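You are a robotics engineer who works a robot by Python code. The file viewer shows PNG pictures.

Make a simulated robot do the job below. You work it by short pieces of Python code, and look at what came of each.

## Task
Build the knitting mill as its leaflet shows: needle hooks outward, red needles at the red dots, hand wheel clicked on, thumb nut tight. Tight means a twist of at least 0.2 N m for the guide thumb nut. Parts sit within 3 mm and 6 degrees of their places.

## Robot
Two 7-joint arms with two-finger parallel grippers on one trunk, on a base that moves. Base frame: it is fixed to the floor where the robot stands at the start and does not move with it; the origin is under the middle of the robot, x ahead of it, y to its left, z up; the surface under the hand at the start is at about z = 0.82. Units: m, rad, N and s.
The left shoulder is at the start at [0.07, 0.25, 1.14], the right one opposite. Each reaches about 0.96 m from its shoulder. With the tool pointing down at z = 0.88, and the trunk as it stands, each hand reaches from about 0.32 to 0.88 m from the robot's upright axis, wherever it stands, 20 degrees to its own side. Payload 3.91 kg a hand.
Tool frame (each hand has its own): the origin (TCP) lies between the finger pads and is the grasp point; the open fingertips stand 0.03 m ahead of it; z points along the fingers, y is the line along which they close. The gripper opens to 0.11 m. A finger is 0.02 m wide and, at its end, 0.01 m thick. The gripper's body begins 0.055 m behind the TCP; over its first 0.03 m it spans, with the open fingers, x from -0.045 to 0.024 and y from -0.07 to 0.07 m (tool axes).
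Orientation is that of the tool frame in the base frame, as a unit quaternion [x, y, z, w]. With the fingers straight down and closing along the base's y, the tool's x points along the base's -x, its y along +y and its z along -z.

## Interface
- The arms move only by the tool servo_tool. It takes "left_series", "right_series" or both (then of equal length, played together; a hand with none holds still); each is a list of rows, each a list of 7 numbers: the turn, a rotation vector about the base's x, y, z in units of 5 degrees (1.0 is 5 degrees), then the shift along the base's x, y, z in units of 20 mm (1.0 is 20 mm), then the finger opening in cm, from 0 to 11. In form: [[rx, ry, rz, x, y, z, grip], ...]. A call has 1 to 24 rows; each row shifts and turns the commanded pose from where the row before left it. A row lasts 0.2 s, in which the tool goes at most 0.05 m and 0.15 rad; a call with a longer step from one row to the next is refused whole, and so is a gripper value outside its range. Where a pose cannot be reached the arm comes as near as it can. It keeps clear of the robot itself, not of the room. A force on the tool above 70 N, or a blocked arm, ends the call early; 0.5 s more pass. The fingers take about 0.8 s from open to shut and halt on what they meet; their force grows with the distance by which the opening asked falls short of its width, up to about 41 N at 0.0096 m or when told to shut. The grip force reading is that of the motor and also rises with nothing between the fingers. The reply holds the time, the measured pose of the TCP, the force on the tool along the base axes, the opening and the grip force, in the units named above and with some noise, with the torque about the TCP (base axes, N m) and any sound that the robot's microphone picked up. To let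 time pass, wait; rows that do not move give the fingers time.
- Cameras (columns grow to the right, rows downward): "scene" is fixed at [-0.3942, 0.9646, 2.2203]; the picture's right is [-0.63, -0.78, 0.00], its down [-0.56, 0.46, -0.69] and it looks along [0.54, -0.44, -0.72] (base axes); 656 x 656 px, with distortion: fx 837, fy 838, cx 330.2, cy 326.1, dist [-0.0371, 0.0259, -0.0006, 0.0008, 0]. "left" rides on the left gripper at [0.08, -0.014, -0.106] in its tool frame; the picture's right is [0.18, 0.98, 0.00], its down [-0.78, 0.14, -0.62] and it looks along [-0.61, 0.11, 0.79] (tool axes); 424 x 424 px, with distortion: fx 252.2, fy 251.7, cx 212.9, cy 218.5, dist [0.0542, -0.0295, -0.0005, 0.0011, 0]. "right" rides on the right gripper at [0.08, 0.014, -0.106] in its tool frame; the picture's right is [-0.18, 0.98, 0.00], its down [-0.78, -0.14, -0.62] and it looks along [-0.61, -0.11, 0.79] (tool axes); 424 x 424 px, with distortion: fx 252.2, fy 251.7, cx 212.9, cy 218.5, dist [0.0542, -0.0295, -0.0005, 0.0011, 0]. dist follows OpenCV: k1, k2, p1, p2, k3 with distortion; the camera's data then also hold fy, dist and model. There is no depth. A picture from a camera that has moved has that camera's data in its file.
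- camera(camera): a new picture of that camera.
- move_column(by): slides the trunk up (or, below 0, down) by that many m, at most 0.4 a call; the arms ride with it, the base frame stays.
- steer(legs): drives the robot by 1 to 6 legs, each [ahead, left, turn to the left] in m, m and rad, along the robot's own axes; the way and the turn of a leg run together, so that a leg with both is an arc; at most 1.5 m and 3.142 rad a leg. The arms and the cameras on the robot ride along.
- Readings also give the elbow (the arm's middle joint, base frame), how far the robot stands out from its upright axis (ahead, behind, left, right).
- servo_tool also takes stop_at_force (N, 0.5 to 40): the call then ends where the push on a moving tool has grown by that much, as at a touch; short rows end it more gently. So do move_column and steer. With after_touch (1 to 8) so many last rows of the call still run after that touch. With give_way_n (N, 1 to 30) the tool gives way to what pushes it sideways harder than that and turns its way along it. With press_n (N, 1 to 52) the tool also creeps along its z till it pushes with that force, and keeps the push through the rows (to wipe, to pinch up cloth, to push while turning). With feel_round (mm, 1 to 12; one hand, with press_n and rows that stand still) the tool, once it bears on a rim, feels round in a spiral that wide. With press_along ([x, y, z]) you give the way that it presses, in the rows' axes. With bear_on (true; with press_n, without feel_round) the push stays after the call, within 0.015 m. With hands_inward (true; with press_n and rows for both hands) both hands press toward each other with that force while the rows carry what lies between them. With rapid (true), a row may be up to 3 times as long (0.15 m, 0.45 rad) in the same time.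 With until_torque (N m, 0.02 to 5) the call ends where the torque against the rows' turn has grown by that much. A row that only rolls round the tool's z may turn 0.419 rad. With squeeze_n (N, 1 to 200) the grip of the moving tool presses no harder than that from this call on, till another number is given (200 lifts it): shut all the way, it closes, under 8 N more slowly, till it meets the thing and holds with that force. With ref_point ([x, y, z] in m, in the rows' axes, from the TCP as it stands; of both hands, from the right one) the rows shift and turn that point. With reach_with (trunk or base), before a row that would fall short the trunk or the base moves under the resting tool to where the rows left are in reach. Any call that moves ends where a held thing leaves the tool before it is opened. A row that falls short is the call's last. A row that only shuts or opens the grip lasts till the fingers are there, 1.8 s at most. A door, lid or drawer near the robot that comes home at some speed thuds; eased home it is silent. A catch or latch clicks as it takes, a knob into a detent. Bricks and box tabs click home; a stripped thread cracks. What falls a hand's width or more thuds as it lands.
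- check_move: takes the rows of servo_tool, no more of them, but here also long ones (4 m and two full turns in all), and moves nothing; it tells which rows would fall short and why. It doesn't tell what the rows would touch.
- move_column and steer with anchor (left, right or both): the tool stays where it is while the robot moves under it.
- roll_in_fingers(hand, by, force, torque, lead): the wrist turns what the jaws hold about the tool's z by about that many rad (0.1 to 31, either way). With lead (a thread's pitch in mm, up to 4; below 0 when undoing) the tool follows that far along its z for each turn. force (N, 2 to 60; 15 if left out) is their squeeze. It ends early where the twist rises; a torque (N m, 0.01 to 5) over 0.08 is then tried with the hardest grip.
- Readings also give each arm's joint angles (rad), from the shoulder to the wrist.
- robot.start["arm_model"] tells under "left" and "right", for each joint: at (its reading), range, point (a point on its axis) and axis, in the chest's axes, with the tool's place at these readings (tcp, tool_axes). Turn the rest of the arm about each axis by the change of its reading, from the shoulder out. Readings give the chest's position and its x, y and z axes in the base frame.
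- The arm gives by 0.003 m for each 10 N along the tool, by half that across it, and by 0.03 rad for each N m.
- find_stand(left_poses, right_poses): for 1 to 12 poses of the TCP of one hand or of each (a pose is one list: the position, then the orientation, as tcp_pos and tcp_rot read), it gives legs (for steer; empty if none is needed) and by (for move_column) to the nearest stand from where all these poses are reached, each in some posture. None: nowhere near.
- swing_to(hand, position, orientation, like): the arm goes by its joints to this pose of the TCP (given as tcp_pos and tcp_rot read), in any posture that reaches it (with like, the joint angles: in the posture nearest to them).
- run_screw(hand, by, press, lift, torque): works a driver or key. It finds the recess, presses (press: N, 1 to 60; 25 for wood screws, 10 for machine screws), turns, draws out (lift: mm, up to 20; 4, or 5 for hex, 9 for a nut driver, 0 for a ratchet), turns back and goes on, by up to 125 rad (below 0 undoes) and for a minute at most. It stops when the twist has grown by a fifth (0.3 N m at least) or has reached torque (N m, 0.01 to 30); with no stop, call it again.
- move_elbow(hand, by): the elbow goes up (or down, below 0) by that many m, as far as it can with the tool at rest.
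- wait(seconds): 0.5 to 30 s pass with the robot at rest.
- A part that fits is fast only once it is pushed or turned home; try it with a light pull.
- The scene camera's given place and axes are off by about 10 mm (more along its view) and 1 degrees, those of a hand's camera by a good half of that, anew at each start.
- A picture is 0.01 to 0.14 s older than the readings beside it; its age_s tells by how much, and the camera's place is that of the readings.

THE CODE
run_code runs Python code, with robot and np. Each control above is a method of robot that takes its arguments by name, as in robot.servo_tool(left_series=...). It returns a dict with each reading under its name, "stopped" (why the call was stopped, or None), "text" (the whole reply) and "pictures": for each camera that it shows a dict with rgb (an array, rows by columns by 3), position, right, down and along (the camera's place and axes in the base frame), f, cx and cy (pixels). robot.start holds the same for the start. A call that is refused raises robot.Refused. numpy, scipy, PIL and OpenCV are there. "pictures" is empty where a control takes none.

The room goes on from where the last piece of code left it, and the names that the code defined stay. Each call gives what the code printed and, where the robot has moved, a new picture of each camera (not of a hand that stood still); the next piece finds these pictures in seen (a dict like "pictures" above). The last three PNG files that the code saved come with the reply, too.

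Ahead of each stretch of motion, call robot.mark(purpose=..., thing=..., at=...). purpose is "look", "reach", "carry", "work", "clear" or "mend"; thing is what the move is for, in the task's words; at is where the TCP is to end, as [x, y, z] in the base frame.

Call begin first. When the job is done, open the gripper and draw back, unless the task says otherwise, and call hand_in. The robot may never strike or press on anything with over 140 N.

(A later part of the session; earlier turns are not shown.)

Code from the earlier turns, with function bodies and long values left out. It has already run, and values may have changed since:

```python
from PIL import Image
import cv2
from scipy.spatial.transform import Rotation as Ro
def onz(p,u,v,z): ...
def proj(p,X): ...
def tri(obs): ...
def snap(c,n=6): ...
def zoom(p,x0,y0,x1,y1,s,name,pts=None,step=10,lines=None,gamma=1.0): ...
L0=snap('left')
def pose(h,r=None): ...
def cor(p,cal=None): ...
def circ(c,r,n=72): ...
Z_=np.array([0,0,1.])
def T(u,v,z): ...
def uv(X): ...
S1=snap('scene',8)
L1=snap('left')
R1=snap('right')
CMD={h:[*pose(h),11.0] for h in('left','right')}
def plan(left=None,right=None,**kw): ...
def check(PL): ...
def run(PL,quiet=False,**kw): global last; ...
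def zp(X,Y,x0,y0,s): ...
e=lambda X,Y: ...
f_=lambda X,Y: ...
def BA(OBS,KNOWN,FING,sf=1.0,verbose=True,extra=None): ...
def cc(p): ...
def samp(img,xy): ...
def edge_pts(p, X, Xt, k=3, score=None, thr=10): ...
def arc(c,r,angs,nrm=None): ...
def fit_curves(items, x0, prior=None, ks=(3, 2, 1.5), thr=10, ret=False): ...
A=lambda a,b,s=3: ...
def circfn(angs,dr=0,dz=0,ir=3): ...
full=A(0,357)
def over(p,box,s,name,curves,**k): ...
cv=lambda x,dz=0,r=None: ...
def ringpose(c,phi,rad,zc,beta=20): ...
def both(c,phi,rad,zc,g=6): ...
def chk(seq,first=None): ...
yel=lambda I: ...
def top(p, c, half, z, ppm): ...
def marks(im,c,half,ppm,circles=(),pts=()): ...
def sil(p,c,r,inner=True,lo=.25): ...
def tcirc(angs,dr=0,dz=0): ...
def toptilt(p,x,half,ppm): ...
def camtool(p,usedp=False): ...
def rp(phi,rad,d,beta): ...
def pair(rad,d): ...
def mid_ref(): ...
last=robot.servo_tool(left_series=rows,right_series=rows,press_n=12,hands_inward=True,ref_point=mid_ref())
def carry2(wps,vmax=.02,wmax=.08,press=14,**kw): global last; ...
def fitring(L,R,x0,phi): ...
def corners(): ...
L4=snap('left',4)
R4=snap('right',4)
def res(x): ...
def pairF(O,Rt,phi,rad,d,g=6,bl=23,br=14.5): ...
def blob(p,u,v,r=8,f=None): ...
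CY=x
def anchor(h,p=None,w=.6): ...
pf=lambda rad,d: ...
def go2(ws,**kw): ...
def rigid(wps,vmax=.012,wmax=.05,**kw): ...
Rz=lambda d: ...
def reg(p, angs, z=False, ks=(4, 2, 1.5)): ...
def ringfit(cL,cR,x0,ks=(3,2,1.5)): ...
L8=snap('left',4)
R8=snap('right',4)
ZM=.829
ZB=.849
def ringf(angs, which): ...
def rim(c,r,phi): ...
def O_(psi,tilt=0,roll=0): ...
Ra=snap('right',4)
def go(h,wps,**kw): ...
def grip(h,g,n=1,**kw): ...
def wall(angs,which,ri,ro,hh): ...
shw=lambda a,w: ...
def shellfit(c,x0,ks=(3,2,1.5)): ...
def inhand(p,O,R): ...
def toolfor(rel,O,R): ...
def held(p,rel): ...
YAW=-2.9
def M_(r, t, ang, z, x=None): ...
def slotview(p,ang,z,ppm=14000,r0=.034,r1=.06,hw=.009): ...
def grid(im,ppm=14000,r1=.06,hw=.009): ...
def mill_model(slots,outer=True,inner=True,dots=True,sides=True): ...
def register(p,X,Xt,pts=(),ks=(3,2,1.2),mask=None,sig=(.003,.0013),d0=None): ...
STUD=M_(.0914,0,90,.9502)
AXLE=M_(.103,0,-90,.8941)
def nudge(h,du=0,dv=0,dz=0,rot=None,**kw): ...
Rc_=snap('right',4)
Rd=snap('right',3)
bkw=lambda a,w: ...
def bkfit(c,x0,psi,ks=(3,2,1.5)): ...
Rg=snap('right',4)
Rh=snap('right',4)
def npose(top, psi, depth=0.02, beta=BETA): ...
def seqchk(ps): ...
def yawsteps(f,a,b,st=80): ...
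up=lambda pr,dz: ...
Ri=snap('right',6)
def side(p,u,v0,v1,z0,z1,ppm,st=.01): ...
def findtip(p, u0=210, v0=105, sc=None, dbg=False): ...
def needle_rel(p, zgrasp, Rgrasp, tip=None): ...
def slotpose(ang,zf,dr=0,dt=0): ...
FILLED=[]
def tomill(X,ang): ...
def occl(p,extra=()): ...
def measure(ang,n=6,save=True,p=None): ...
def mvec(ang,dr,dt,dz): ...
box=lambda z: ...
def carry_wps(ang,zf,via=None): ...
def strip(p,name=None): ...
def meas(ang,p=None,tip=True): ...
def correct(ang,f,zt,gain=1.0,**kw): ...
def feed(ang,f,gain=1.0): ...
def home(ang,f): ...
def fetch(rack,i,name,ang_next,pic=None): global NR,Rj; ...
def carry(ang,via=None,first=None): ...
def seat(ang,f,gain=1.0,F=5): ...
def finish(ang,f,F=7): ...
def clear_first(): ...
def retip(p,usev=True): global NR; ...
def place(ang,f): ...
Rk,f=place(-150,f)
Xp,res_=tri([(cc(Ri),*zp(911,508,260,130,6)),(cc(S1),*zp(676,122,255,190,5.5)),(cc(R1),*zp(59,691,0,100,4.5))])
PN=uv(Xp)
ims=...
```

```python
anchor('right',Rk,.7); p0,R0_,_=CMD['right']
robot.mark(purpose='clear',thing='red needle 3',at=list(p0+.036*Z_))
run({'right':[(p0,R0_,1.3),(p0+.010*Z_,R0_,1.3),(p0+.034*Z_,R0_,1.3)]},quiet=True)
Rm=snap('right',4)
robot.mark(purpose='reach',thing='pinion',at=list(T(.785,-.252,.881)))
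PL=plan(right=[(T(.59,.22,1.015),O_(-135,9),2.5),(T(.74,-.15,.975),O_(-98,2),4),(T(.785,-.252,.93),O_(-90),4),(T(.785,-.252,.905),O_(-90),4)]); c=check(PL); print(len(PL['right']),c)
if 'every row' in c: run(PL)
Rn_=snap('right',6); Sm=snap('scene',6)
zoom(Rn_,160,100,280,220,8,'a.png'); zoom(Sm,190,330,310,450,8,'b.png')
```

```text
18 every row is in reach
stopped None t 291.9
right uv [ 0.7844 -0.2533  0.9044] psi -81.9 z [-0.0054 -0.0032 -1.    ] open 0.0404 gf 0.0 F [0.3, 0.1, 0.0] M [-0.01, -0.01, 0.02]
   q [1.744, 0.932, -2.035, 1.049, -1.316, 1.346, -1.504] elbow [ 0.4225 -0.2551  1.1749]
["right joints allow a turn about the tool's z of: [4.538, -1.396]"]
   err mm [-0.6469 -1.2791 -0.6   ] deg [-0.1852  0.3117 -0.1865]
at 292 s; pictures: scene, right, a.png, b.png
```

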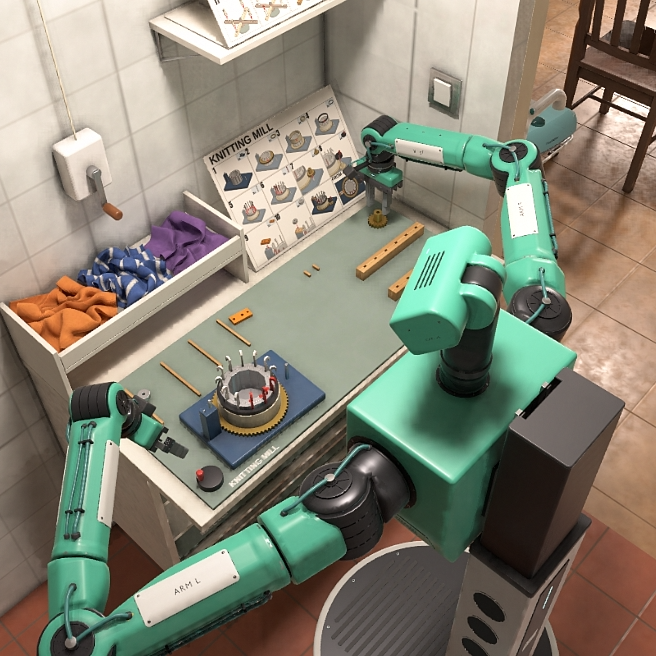

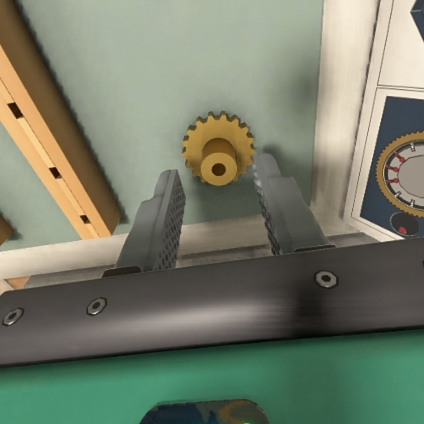

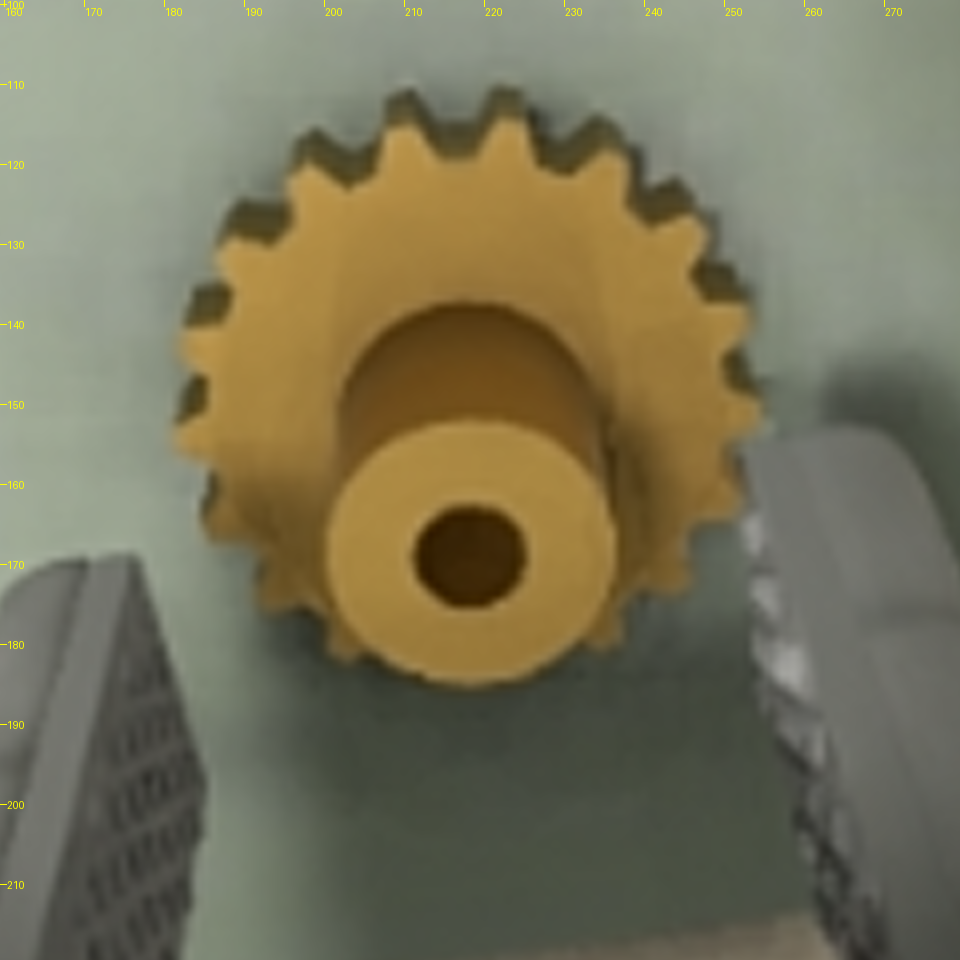

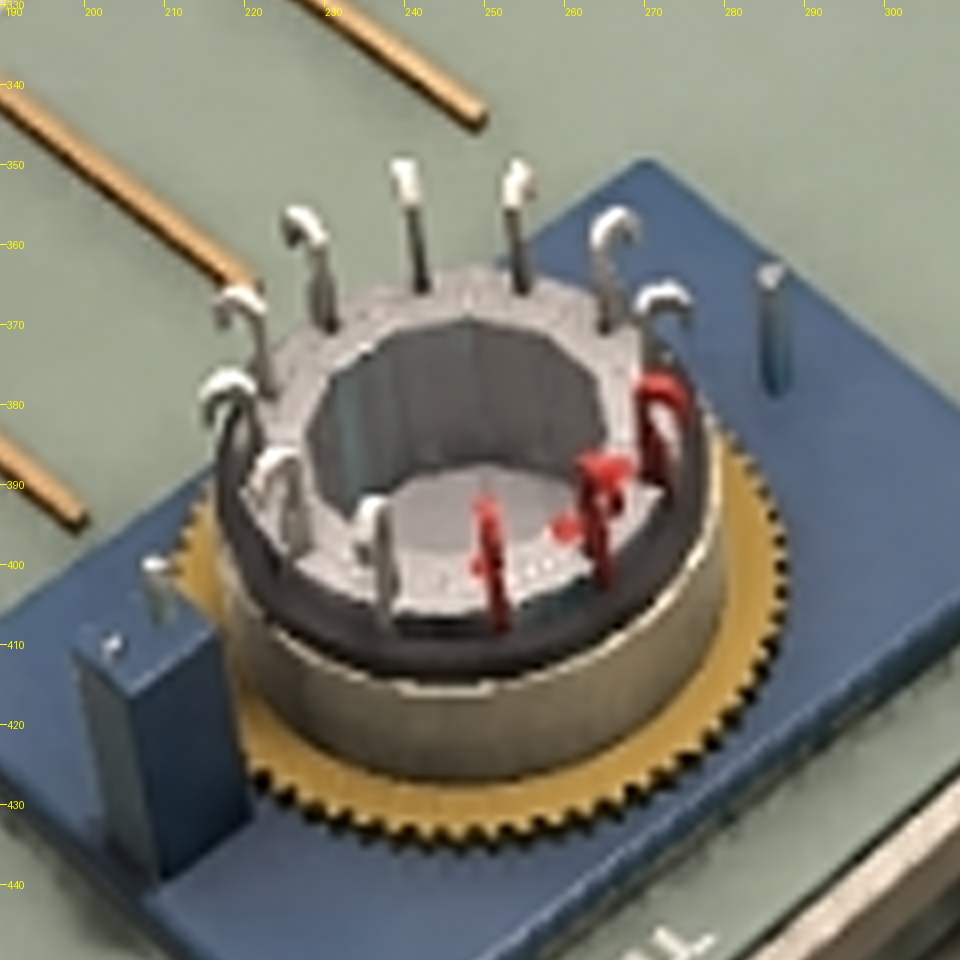

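```python
cR=cc(Rn_)
def pc(angs,iz,ir): return lambda x,e:arc(T(x[0],x[1],x[iz]),x[ir],np.asarray(angs)+e)
# x: u,v,ztop,zshoulder,rhub,rbore
its=[(cR,pc(A(0,350,10),2,4)),(cR,pc(A(0,350,15),2,5)),(cR,pc(A(20,160,8),3,4)),(cc(Ri),pc(A(0,350,15),2,5)),(cc(Ri),pc(A(-120,30,10),2,4))]
X0=uv(onz(cR,*zp(470,556,160,100,8),.8655)); print(X0)
x,info=fit_curves(its,[X0[0],X0[1],.8655,.839,.011,.0044],prior=[.01,.01,.002,.001,.002,.002]); print(x,info); PN=x
over(cR,(160,100,280,220),8,'a.png',[pc(full,2,4)(x,0),pc(full,2,5)(x,0),pc(full,3,4)(x,0),circ(T(*x[:2],.829),.0235),circ(T(*x[:2],x[3]),.0235)])
```

```text
[ 0.7857 -0.2531  0.8655]
[ 0.7857 -0.2537  0.8647  0.8418  0.0108  0.0042] [(36, 0.07), (24, 0.04), (18, 0.06), (24, 0.08), (12, 0.05)]
at 292 s; pictures: a.png
```

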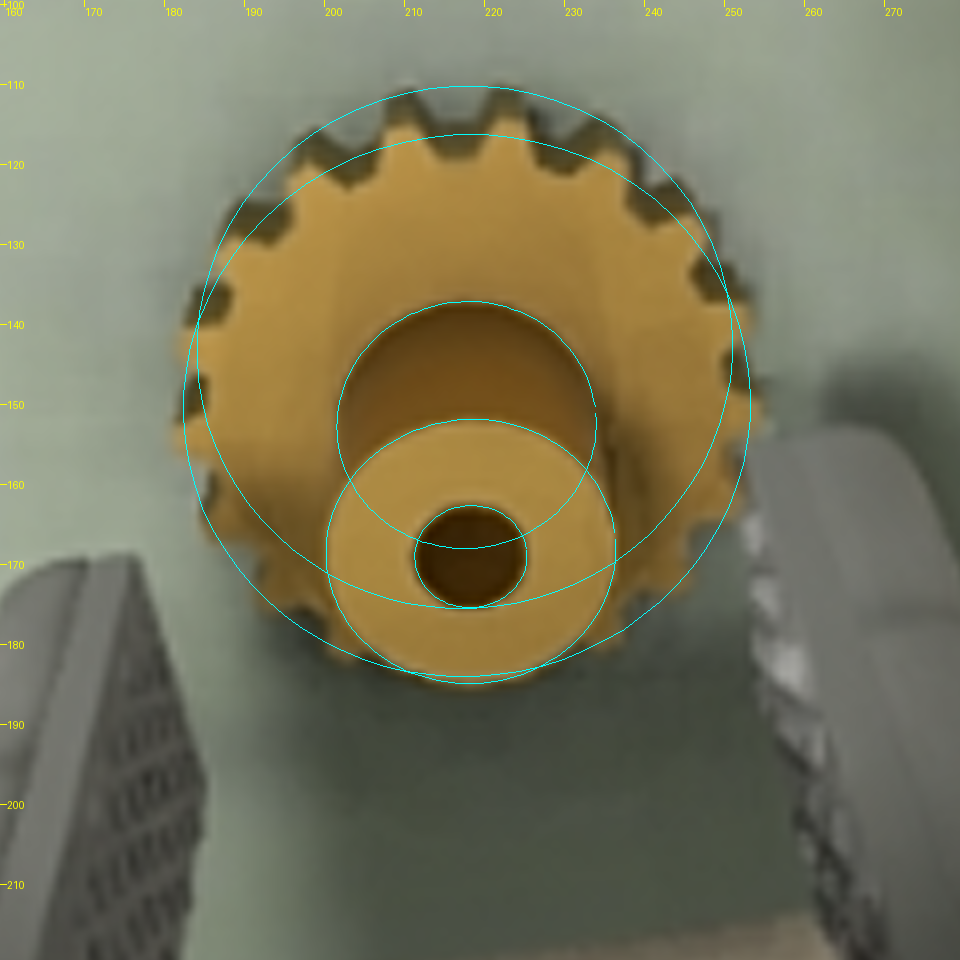

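```python
anchor('right',Rn_,1.0); CMD['right'][1]=Ro.concatenate([CMD['right'][1],O_(-90)]).mean()
go('right',[(T(PN[0],PN[1],.881),O_(-90),3.2)],vmax=.012,quiet=True)
grip('right',0)
pg=snap('right',3); zg=.5*(pose('right')[0][2]+camtool(pg)[0][2]); Rg_=Ro.concatenate([pose('right')[1],camtool(pg)[1]]).mean()
robot.mark(purpose='carry',thing='pinion',at=list(AXLE*[1,1,0]+.901*Z_))
go('right',[(CMD['right'][0]+T(0,.004,.035),None,0)],vmax=.016)
Ro_=snap('right',6)
zoom(Ro_,160,100,280,220,8,'a.png'); zoom(pg,160,100,280,220,8,'b.png'); print(zg)
```

```text
stopped None t 294.0
right uv [ 0.7863 -0.2508  0.8838] psi -81.8 z [-0.0032  0.0054 -1.    ] open 0.0205 gf 40.9 F [0.02, -0.43, -0.14] M [0.02, 0.01, 0.03]
   q [1.703, 0.923, -2.028, 1.033, -1.311, 1.314, -1.511] elbow [ 0.426  -0.2542  1.1663]
["right joints allow a turn about the tool's z of: [4.538, -1.396]"]
   err mm [0.6142 2.8405 2.8   ] deg [ 0.3114  0.185  -0.1115]
stopped None t 295.2
right uv [ 0.7856 -0.2466  0.9189] psi -81.9 z [-0.0045  0.0039 -1.    ] open 0.0205 gf 41.1 F [0.7, -0.1, -1.1] M [0.0, 0.01, 0.01]
   q [1.759, 0.937, -2.016, 1.065, -1.323, 1.372, -1.492] elbow [ 0.415  -0.2561  1.1817]
["right joints allow a turn about the tool's z of: [4.538, -1.396]"]
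   err mm [-0.0803  3.0852  2.9   ] deg [ 0.225   0.2602 -0.1865]
0.8836858914765193
at 295 s; pictures: scene, right, a.png, b.png
```

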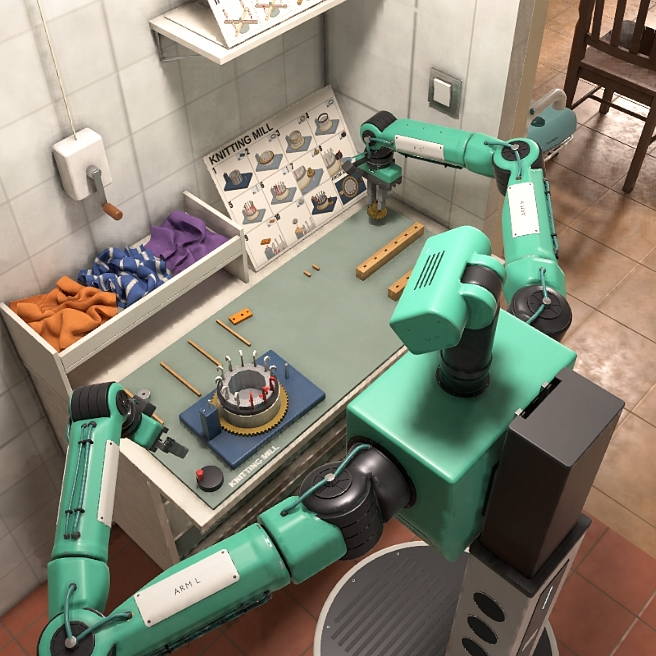

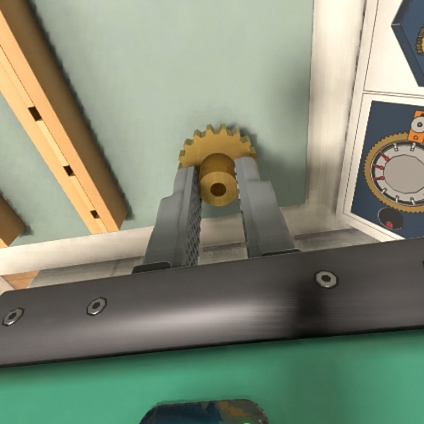

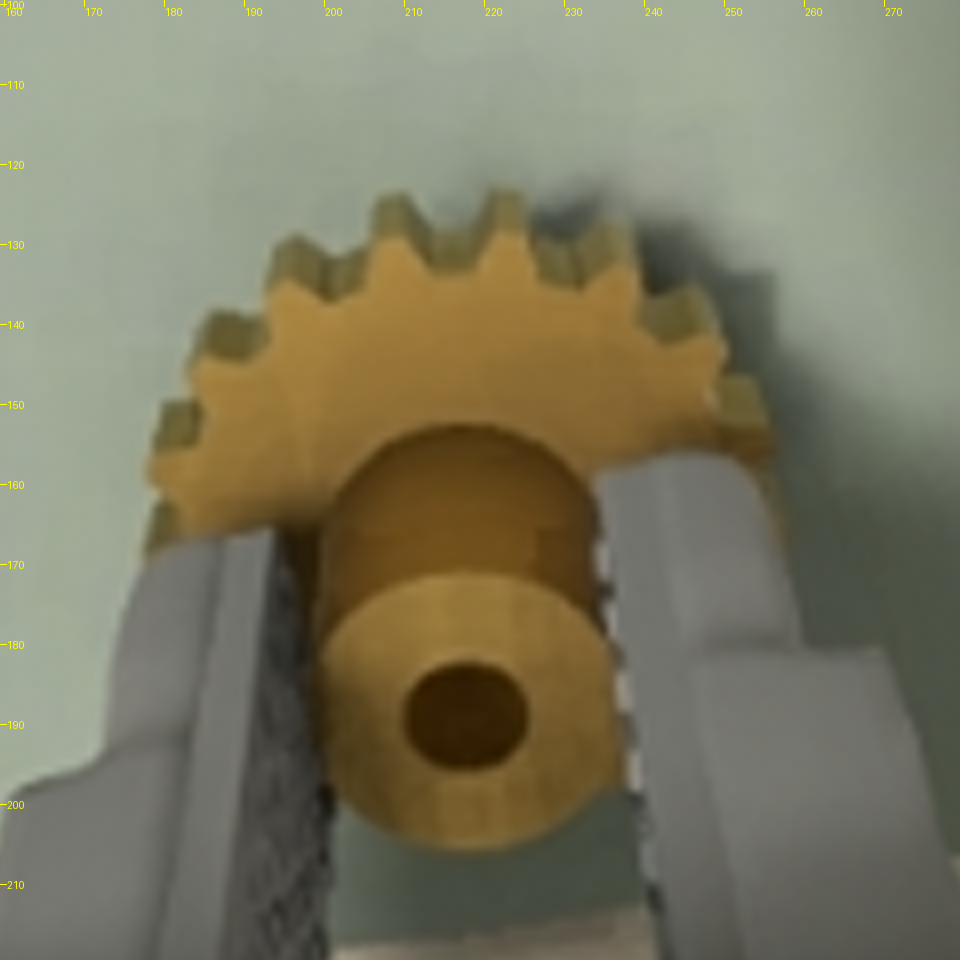

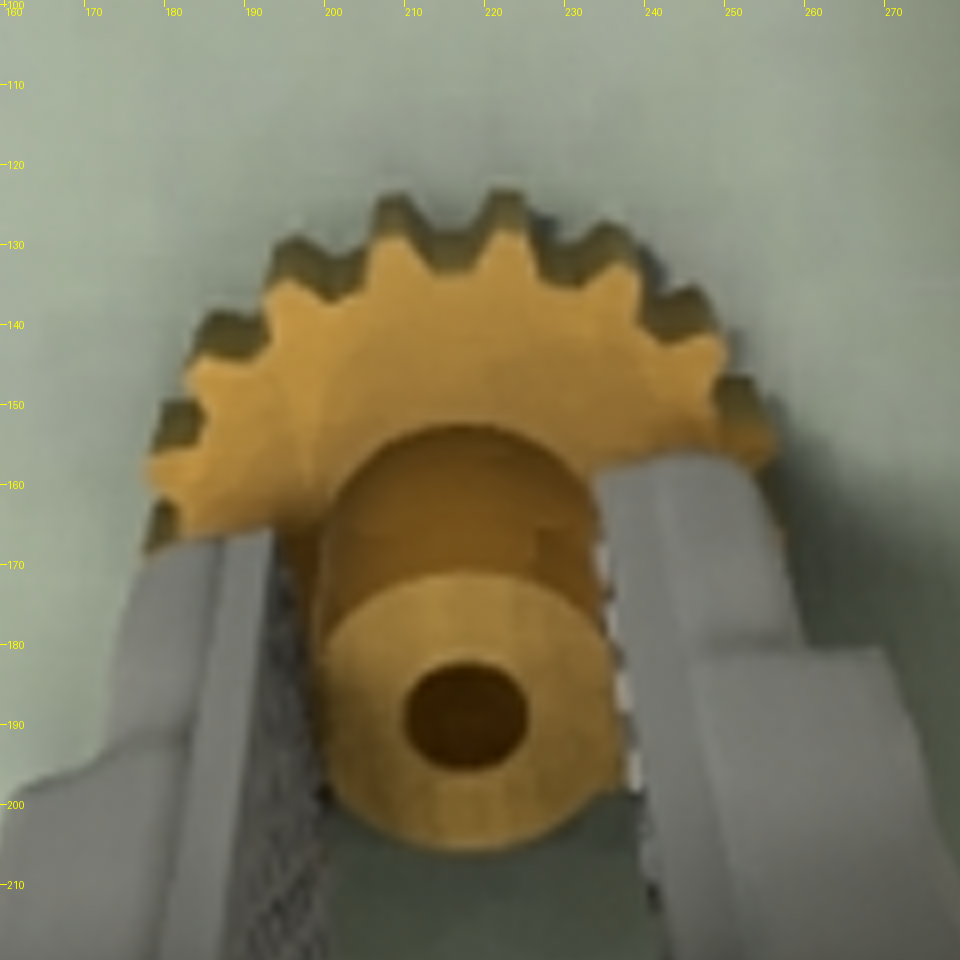

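```python
cG=cc(pg); cR=cc(Rn_)
X0=uv(onz(cG,*zp(467,717,160,100,8),.8645))
def pc2(angs,iz,ir): return lambda x,e:arc(T(x[6],x[7],x[iz]),x[ir],np.asarray(angs)+e)
its=[(cR,pc(A(0,350,10),2,4)),(cR,pc(A(0,350,15),2,5)),(cR,pc(A(20,160,8),3,4)),(cG,pc2(A(0,350,15),2,5)),(cG,pc2(A(40,140,8),2,4)),(cG,pc2(A(-140,-40,8),2,4)),(cG,pc2(A(30,150,8),3,4))]
x,info=fit_curves(its,[*PN,X0[0],X0[1]],prior=[.01,.01,.002,.002,.002,.002,.01,.01],ks=(2,1.5)); print(x,info)
# teeth tips: top and bottom edges give the gear's thickness, and with the mat's height the scale
tt=[zp(*q,160,100,8) for q in((393,237),(505,229),(289,286),(624,263))]; tb=[zp(*q,160,100,8) for q in((394,194),(506,188),(291,236),(612,221))]
for zt in(.8385,.8395,.8405,.8415):
    print(zt,[round(float(np.linalg.norm(uv(onz(cG,*q,zt))[:2]-x[6:8])*1e3),2) for q in tt+[zp(146,476,160,100,8),zp(776,440,160,100,8)]],[round(float(np.linalg.norm(uv(onz(cG,*q,.829))[:2]-x[6:8])*1e3),2) for q in tb])
def white(p,X,r=7):
    u,v=proj(cc(p),X)[0]; a=p['rgb'].astype(float).min(2); yy,xx=np.mgrid[:424,:424]
    for _ in range(3):
        m=((xx-u)**2+(yy-v)**2<r*r); th=.5*(a[m].max()+np.percentile(a[m],25))+10; w=np.clip(a-th,0,15)*m; u,v=(w*xx).sum()/w.sum(),(w*yy).sum()/w.sum()
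    return u,v
allm=mill_model(range(0,360,30))
for p in(L4,R4): print(register(p,*allm,ks=(2,1.2),mask=lambda q:q[:,1]<160 if p is R4 else q[:,1]<200))
print(register(R8,*mill_model(range(150,300,30)),ks=(2,1.2)),register(L8,*mill_model(range(-30,150,30)),ks=(2,1.2)))
XH=mill_model([120,150,180,210,240,270])
for p in(Rd,Rh): print(register(p,*XH,ks=(2.5,1.5,1.2)))
obs=[(cc(p),*white(p,AXLE)) for p in(L4,R4,R8,L0,R1)]; Xa,r_=tri(obs); print('axle',tomill(Xa,-90),np.round(r_,4))
obs=[(cc(p),*white(p,STUD,9)) for p in(Rd,Rh,Rg,Rc_,L1,L0)]+[(cc(L8),*zp(1004,633,100,0,3.5))]; Xs,r_=tri(obs); print('stud',tomill(Xs,90),np.round(r_,4))
```

```text
[ 0.7859 -0.2523  0.8675  0.8447  0.0106  0.0041  0.7878 -0.2509] [(36, 0.09), (24, 0.06), (18, 0.09), (24, 0.06), (13, 0.1), (13, 0.07), (16, 0.09)]
0.8385 [22.26, 22.41, 22.1, 22.84, 24.23, 24.41] [22.27, 22.33, 22.62, 22.63]
0.8395 [22.57, 22.72, 22.35, 23.09, 24.16, 24.36] [22.27, 22.33, 22.62, 22.63]
0.8405 [22.89, 23.04, 22.61, 23.34, 24.1, 24.31] [22.27, 22.33, 22.62, 22.63]
0.8415 [23.2, 23.36, 22.86, 23.6, 24.05, 24.28] [22.27, 22.33, 22.62, 22.63]
('reg n=217/249 med 0.14', array([-0.6,  0.5,  0.5]), array([-0.06, -0.13,  0.06]))
('reg n=170/249 med 0.15', array([ 1.4, -0.4,  0.9]), array([ 0.06, -0.21,  0.06]))
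('reg n=38/123 med 0.39', array([ 0.1,  0.3, -1.1]), array([ 0.01, -0.01,  0.16])) ('reg n=100/108 med 0.13', array([-0.7,  0. ,  0.9]), array([ 0.02, -0.  ,  0.09]))
('reg n=133/141 med 0.14', array([-0.8, -0.4,  0.6]), array([ 0.09, -0.24,  0.03]))
('reg n=132/141 med 0.15', array([ 0.6, -0.6, -0.7]), array([ 0.06, -0.38,  0.04]))
axle [ 0.1033 -0.0003  0.8953] [0.0006 0.0003 0.0019 0.0007 0.0005]
stud [0.092  0.0002 0.9542] [0.0002 0.0002 0.0005 0.0002 0.0013 0.003  0.0025]
at 295 s; pictures: none, as the robot has not moved
```

```python
AXLE=M_(.1032,-.0002,-90,.895)
c0=uv(onz(cG,*proj(cG,T(x[6],x[7],x[2]))[0],.8644)); print(c0)
tG,RG=camtool(pg); PB=T(c0[0],c0[1],ZM)
REL=(RG.inv().apply(PB-tG),Rg_.inv()); print(REL[0])
anchor('right',Ro_,.5)
CMD['right'][0]-=T(0,.001,.001)
pT,rT=toolfor(REL,AXLE+.0045*Z_,Rz(YAW)); print(uv(pT))
PL=plan(right=[(T(.75,-.15,.975),None,0),(T(.61,.19,.985),rT,0),(pT+.012*Z_,rT,0),(pT,rT,0)],vmax=.04); c=check(PL); print(len(PL['right']),c)
if 'every row' in c: run(PL)
Rp=snap('right',6); Sp=snap('scene',6)
zoom(Rp,100,0,330,230,4.5,'a.png',pts=proj(cor(Rp),mill_model(range(180,361,30))[0])); zoom(Sp,255,325,325,405,12,'b.png')
```

```text
[ 0.7875 -0.2528  0.8644]
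[-0.0018  0.0004  0.0546]
[0.5848 0.2747 0.9541]
17 every row is in reach
stopped None t 299.8
right uv [0.5859 0.2758 0.9541] psi -84.5 z [-0.0015  0.0013 -1.    ] open 0.0205 gf 41.2 F [-0.3, -0.5, -2.6] M [-0.05, 0.01, 0.01]
   q [1.908, 0.379, -1.932, 1.953, -1.358, 1.244, -0.04] elbow [ 0.5285 -0.0763  1.2585]
["right joints allow a turn about the tool's z of: [3.491, -2.967]"]
   err mm [1.0457 1.0913 0.0268] deg [-0.1773 -0.1622  0.232 ]
at 300 s; pictures: scene, right, a.png, b.png
```

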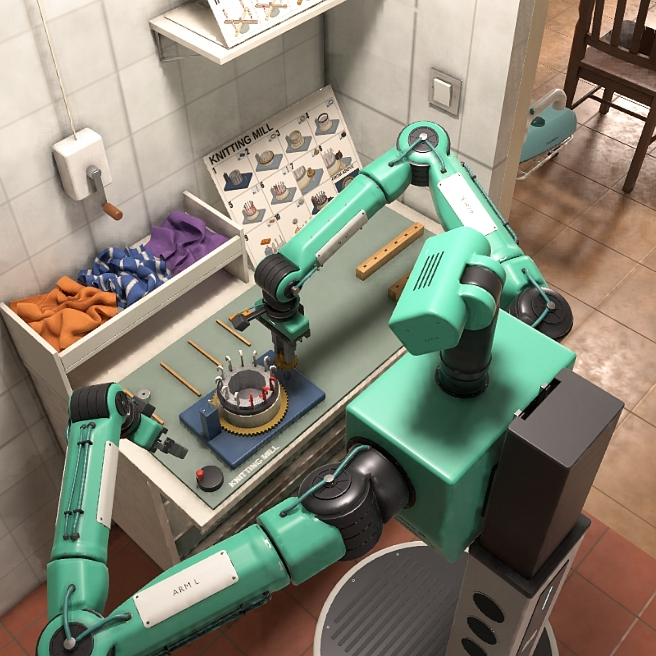

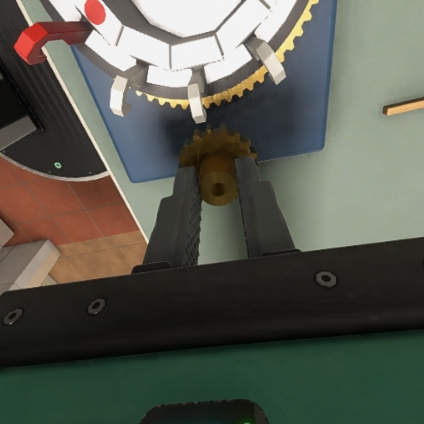

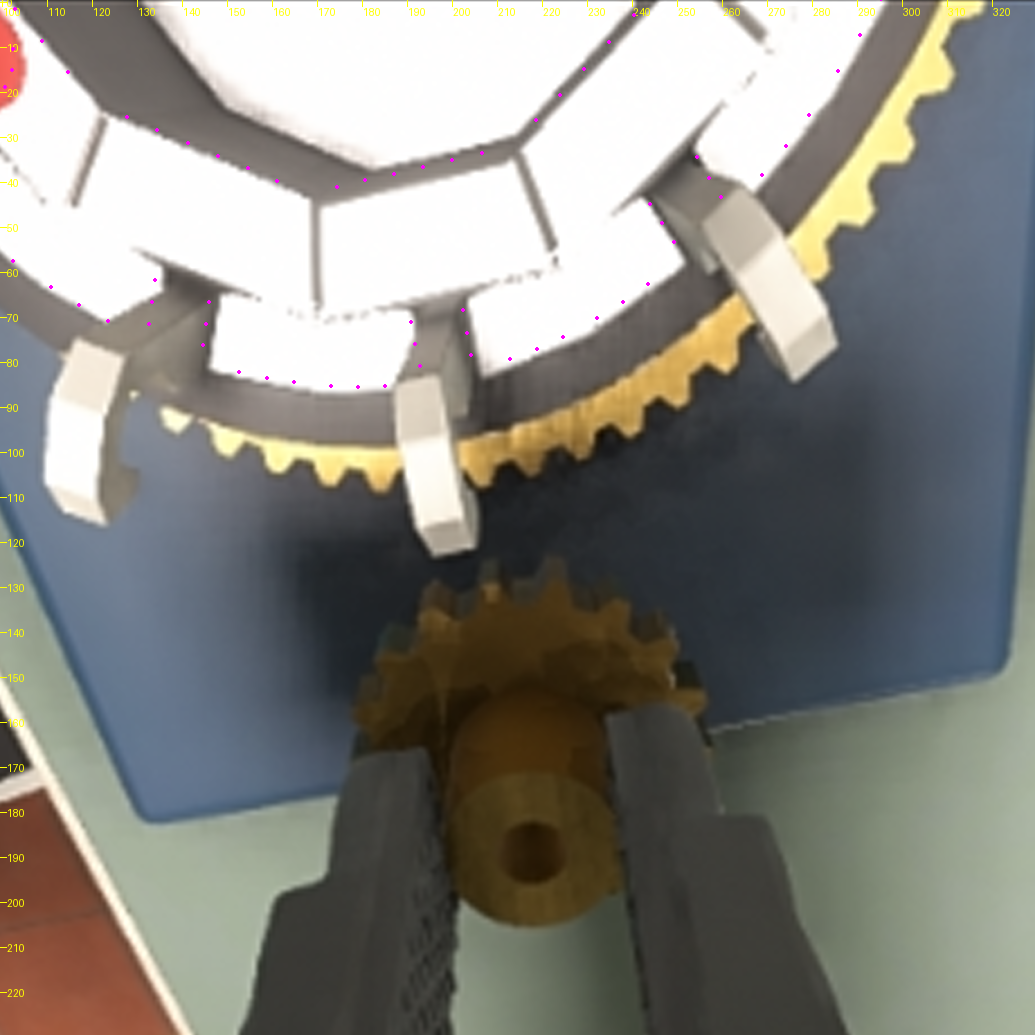

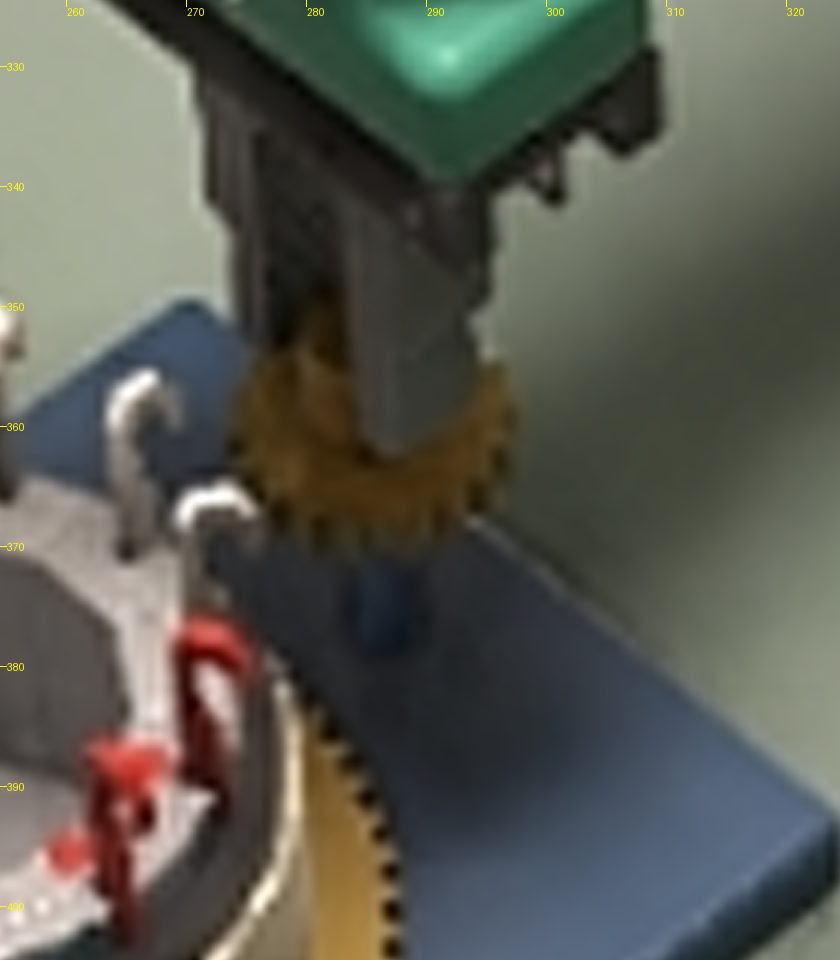

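```python
def needlemask(p):
    m=np.zeros((424,424),np.uint8); c=cor(p)
    for a in range(0,360,30):
        pts=np.array([M_(r,t,a,z) for r in(.0466,.0545) for t in(-.003,.003) for z in(CY[2],.955)]+[M_(r,t,a,z) for r in(.0466,.062) for t in(-.003,.003) for z in(.943,.960)])
        q=proj(c,pts)
        if np.abs(q).max()<900: cv2.fillConvexPoly(m,cv2.convexHull(np.round(q).astype(np.int32)),1)
    m=cv2.dilate(m,np.ones((5,5),np.uint8))
    return lambda q:m[np.clip(np.round(q[:,1]).astype(int),0,423),np.clip(np.round(q[:,0]).astype(int),0,423)]==0
def offaxle(p,slots=range(210,331,30),target=None):
    XX=mill_model(slots,sides=False); print(register(p,*XX,mask=needlemask(p),ks=(3,2,1.2)))
    xh=held(p,REL); d=xh[:3]-uv(AXLE if target is None else target); print('offset mm',np.round(d*1e3,2),'tilt',np.round(np.degrees(xh[3:]),2)); return d,XX
d,XX=offaxle(Rp)
zoom(Rp,60,0,330,200,4,'a.png',pts=proj(cc(Rp),XX[0]))
```

```text
('reg n=43/71 med 0.12', array([-0.6,  0.6,  0.5]), array([ 0.01, -0.15,  0.24]))
offset mm [-0.17  0.69  4.99] tilt [-0.31 -0.21]
at 300 s; pictures: a.png
```

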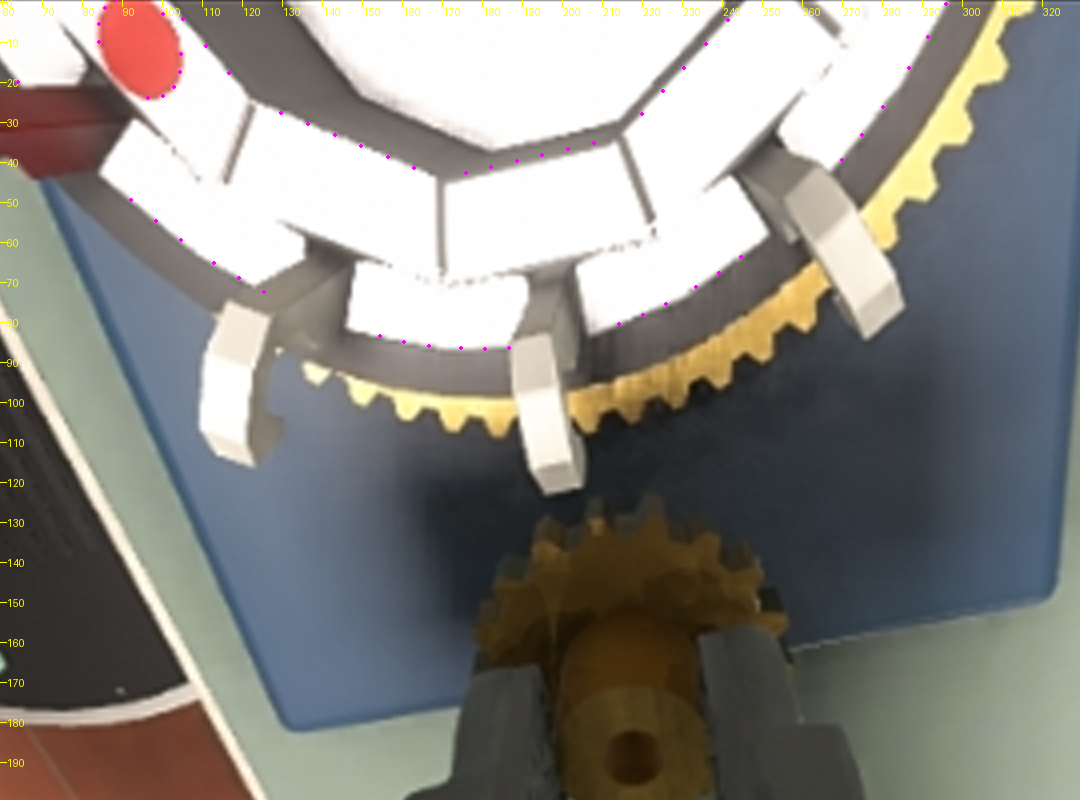

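```python
pr=snap('right',6); pl=snap('left',6)
d,XX=offaxle(pr)
zoom(pr,0,0,424,424,2,'/tmp/a.png',step=20,pts=proj(cc(pr),np.array([AXLE])))
zoom(pl,0,0,424,424,2,'/tmp/b.png',step=20)
ps=snap('scene',4); zoom(ps,150,100,560,510,2,'/tmp/c.png',step=20)
```

```text
('reg n=43/71 med 0.13', array([-0.6,  0.6,  0.5]), array([ 0.01, -0.14,  0.24]))
offset mm [-0.16  0.69  5.  ] tilt [-0.31 -0.21]
at 300 s; pictures: a.png, b.png, c.png
```

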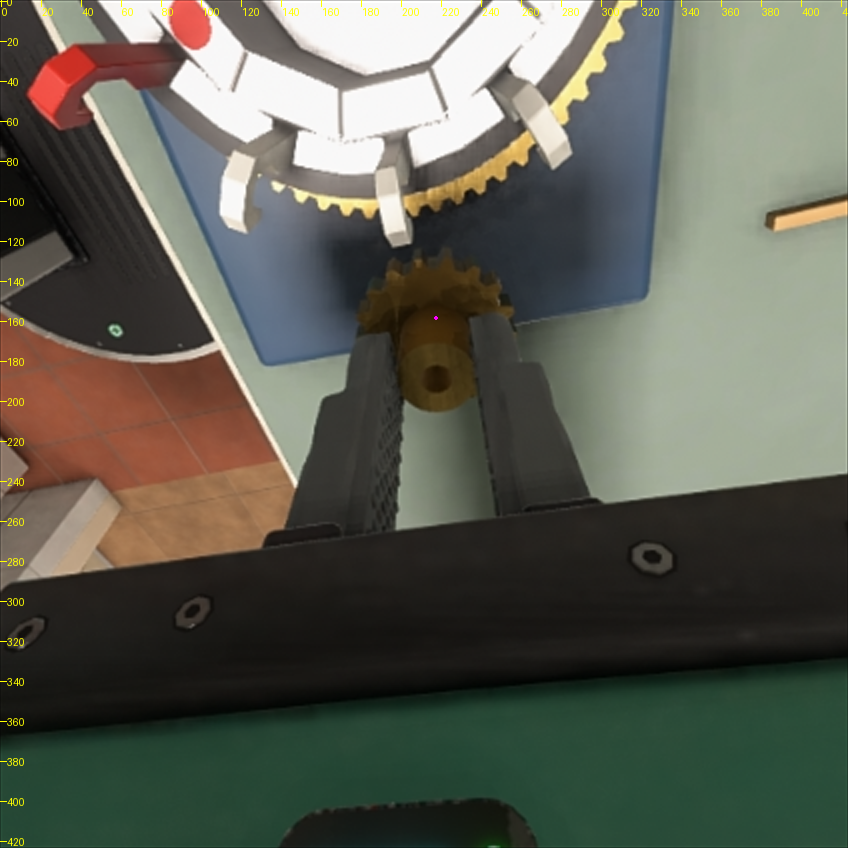

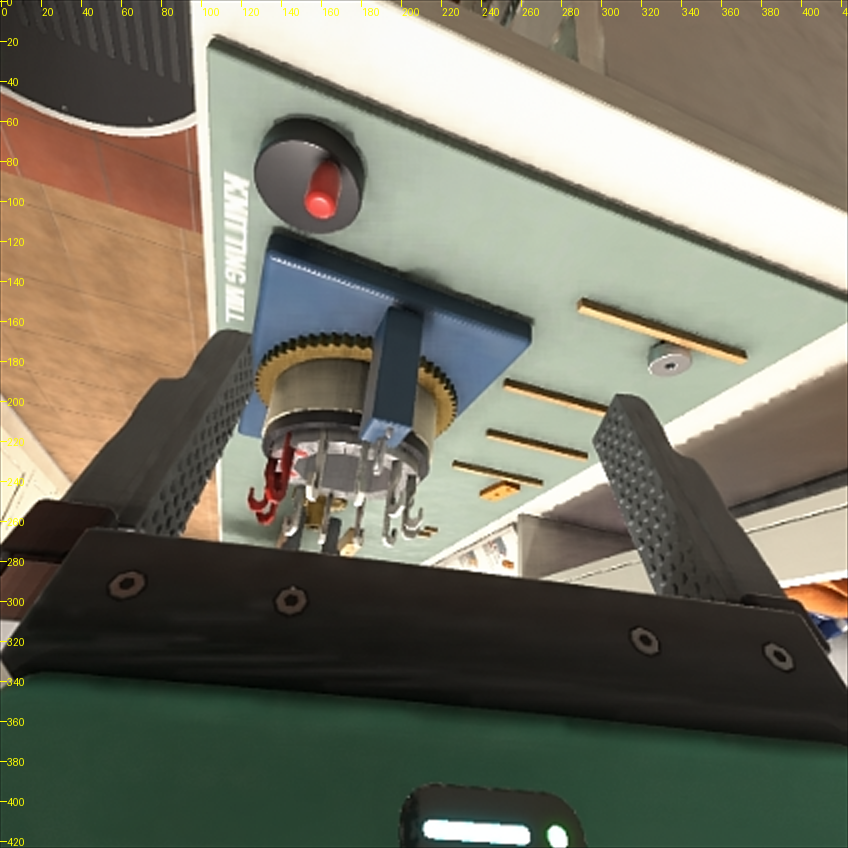

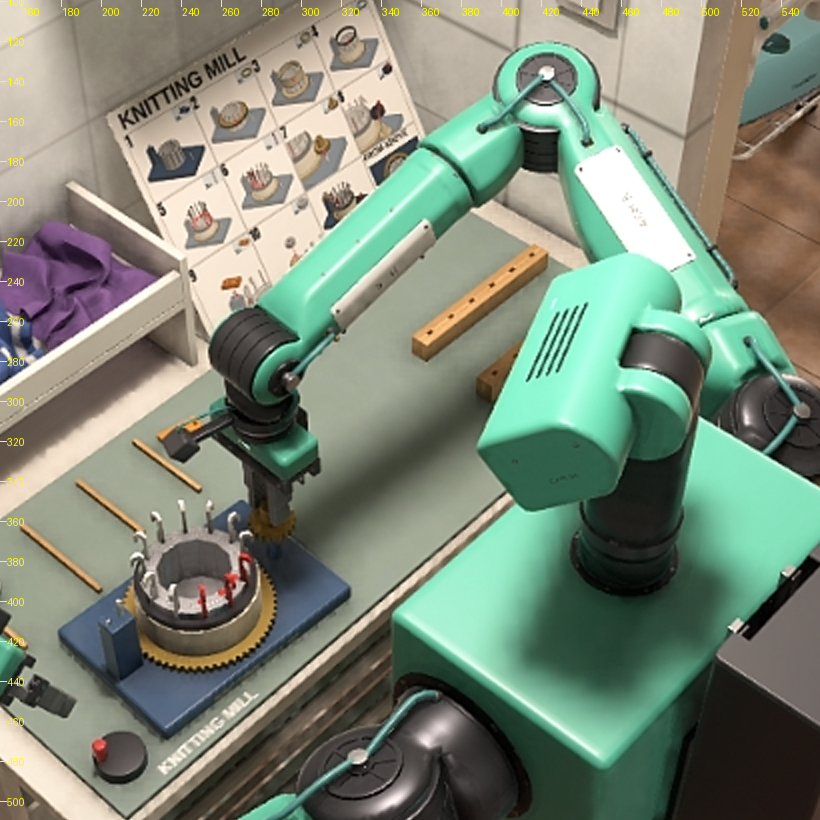

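```python
p0=CMD['right'][0].copy()
robot.mark(purpose='carry',thing='pinion',at=list(p0+T(.0001,-.0005,-.051)))
go('right',[(p0+T(.0001,-.0005,-.003),None,None),(p0+T(.0001,-.0005,-.053),None,None)],vmax=.004,ease=False,stop_at_force=5)
```

```text
stopped stopped in row 14 (right hand): the force on the tool changed by as much as was asked; the commanded pose now lies on the row's line, as far along as the tool got t 303.4
right uv [0.585  0.2743 0.9025] psi -84.5 z [-0.0015  0.0013 -1.    ] open 0.0205 gf 41.2 F [-0.2, -0.8, -0.4] M [-0.03, 0.06, 0.01]
   q [1.827, 0.361, -1.983, 1.941, -1.454, 1.189, -0.016] elbow [ 0.5381 -0.0678  1.2276]
["right joints allow a turn about the tool's z of: [3.316, -2.967]", "stopped in row 14 (right hand): the force on the tool changed by as much as was asked; the commanded pose now lies on the row's line, as far along as the tool got"]
   err mm [0. 0. 0.] deg [0. 0. 0.]
at 303 s; pictures: scene, right
```

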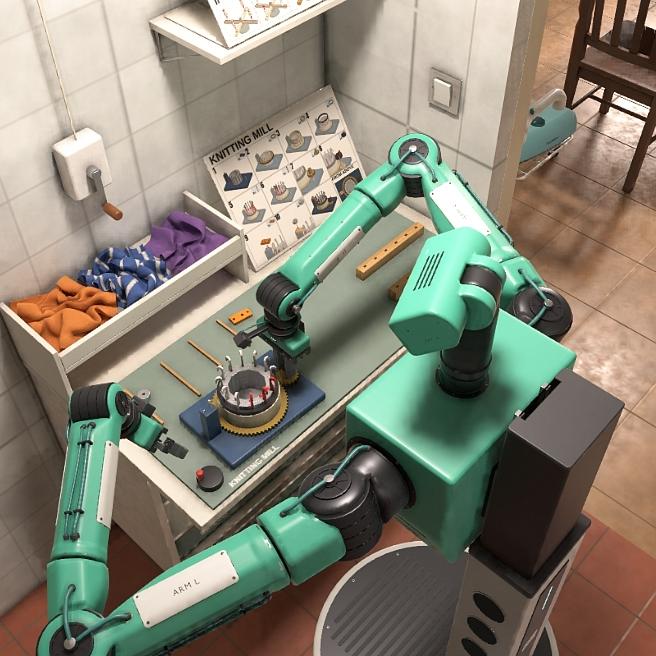

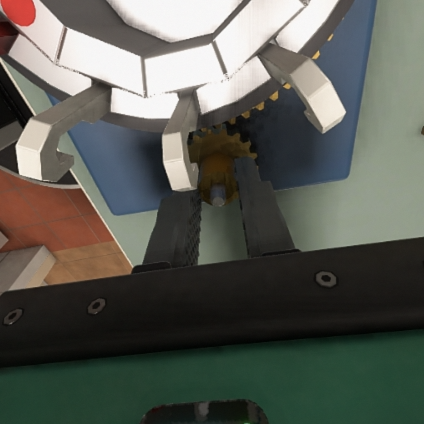

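```python
pr=snap('right',6)
Rpin=pr
zoom(pr,160,100,290,230,7,'/tmp/a.png',step=10,gamma=.6,pts=proj(cc(pr),np.array([AXLE])))
pl=snap('left',6)
zoom(pl,110,40,200,130,10,'/tmp/b.png',step=10,gamma=.7)
ps=snap('scene',6); zoom(ps,180,440,250,510,12,'/tmp/c.png',step=10,gamma=.8)
```

```text
at 303 s; pictures: a.png, b.png, c.png
```

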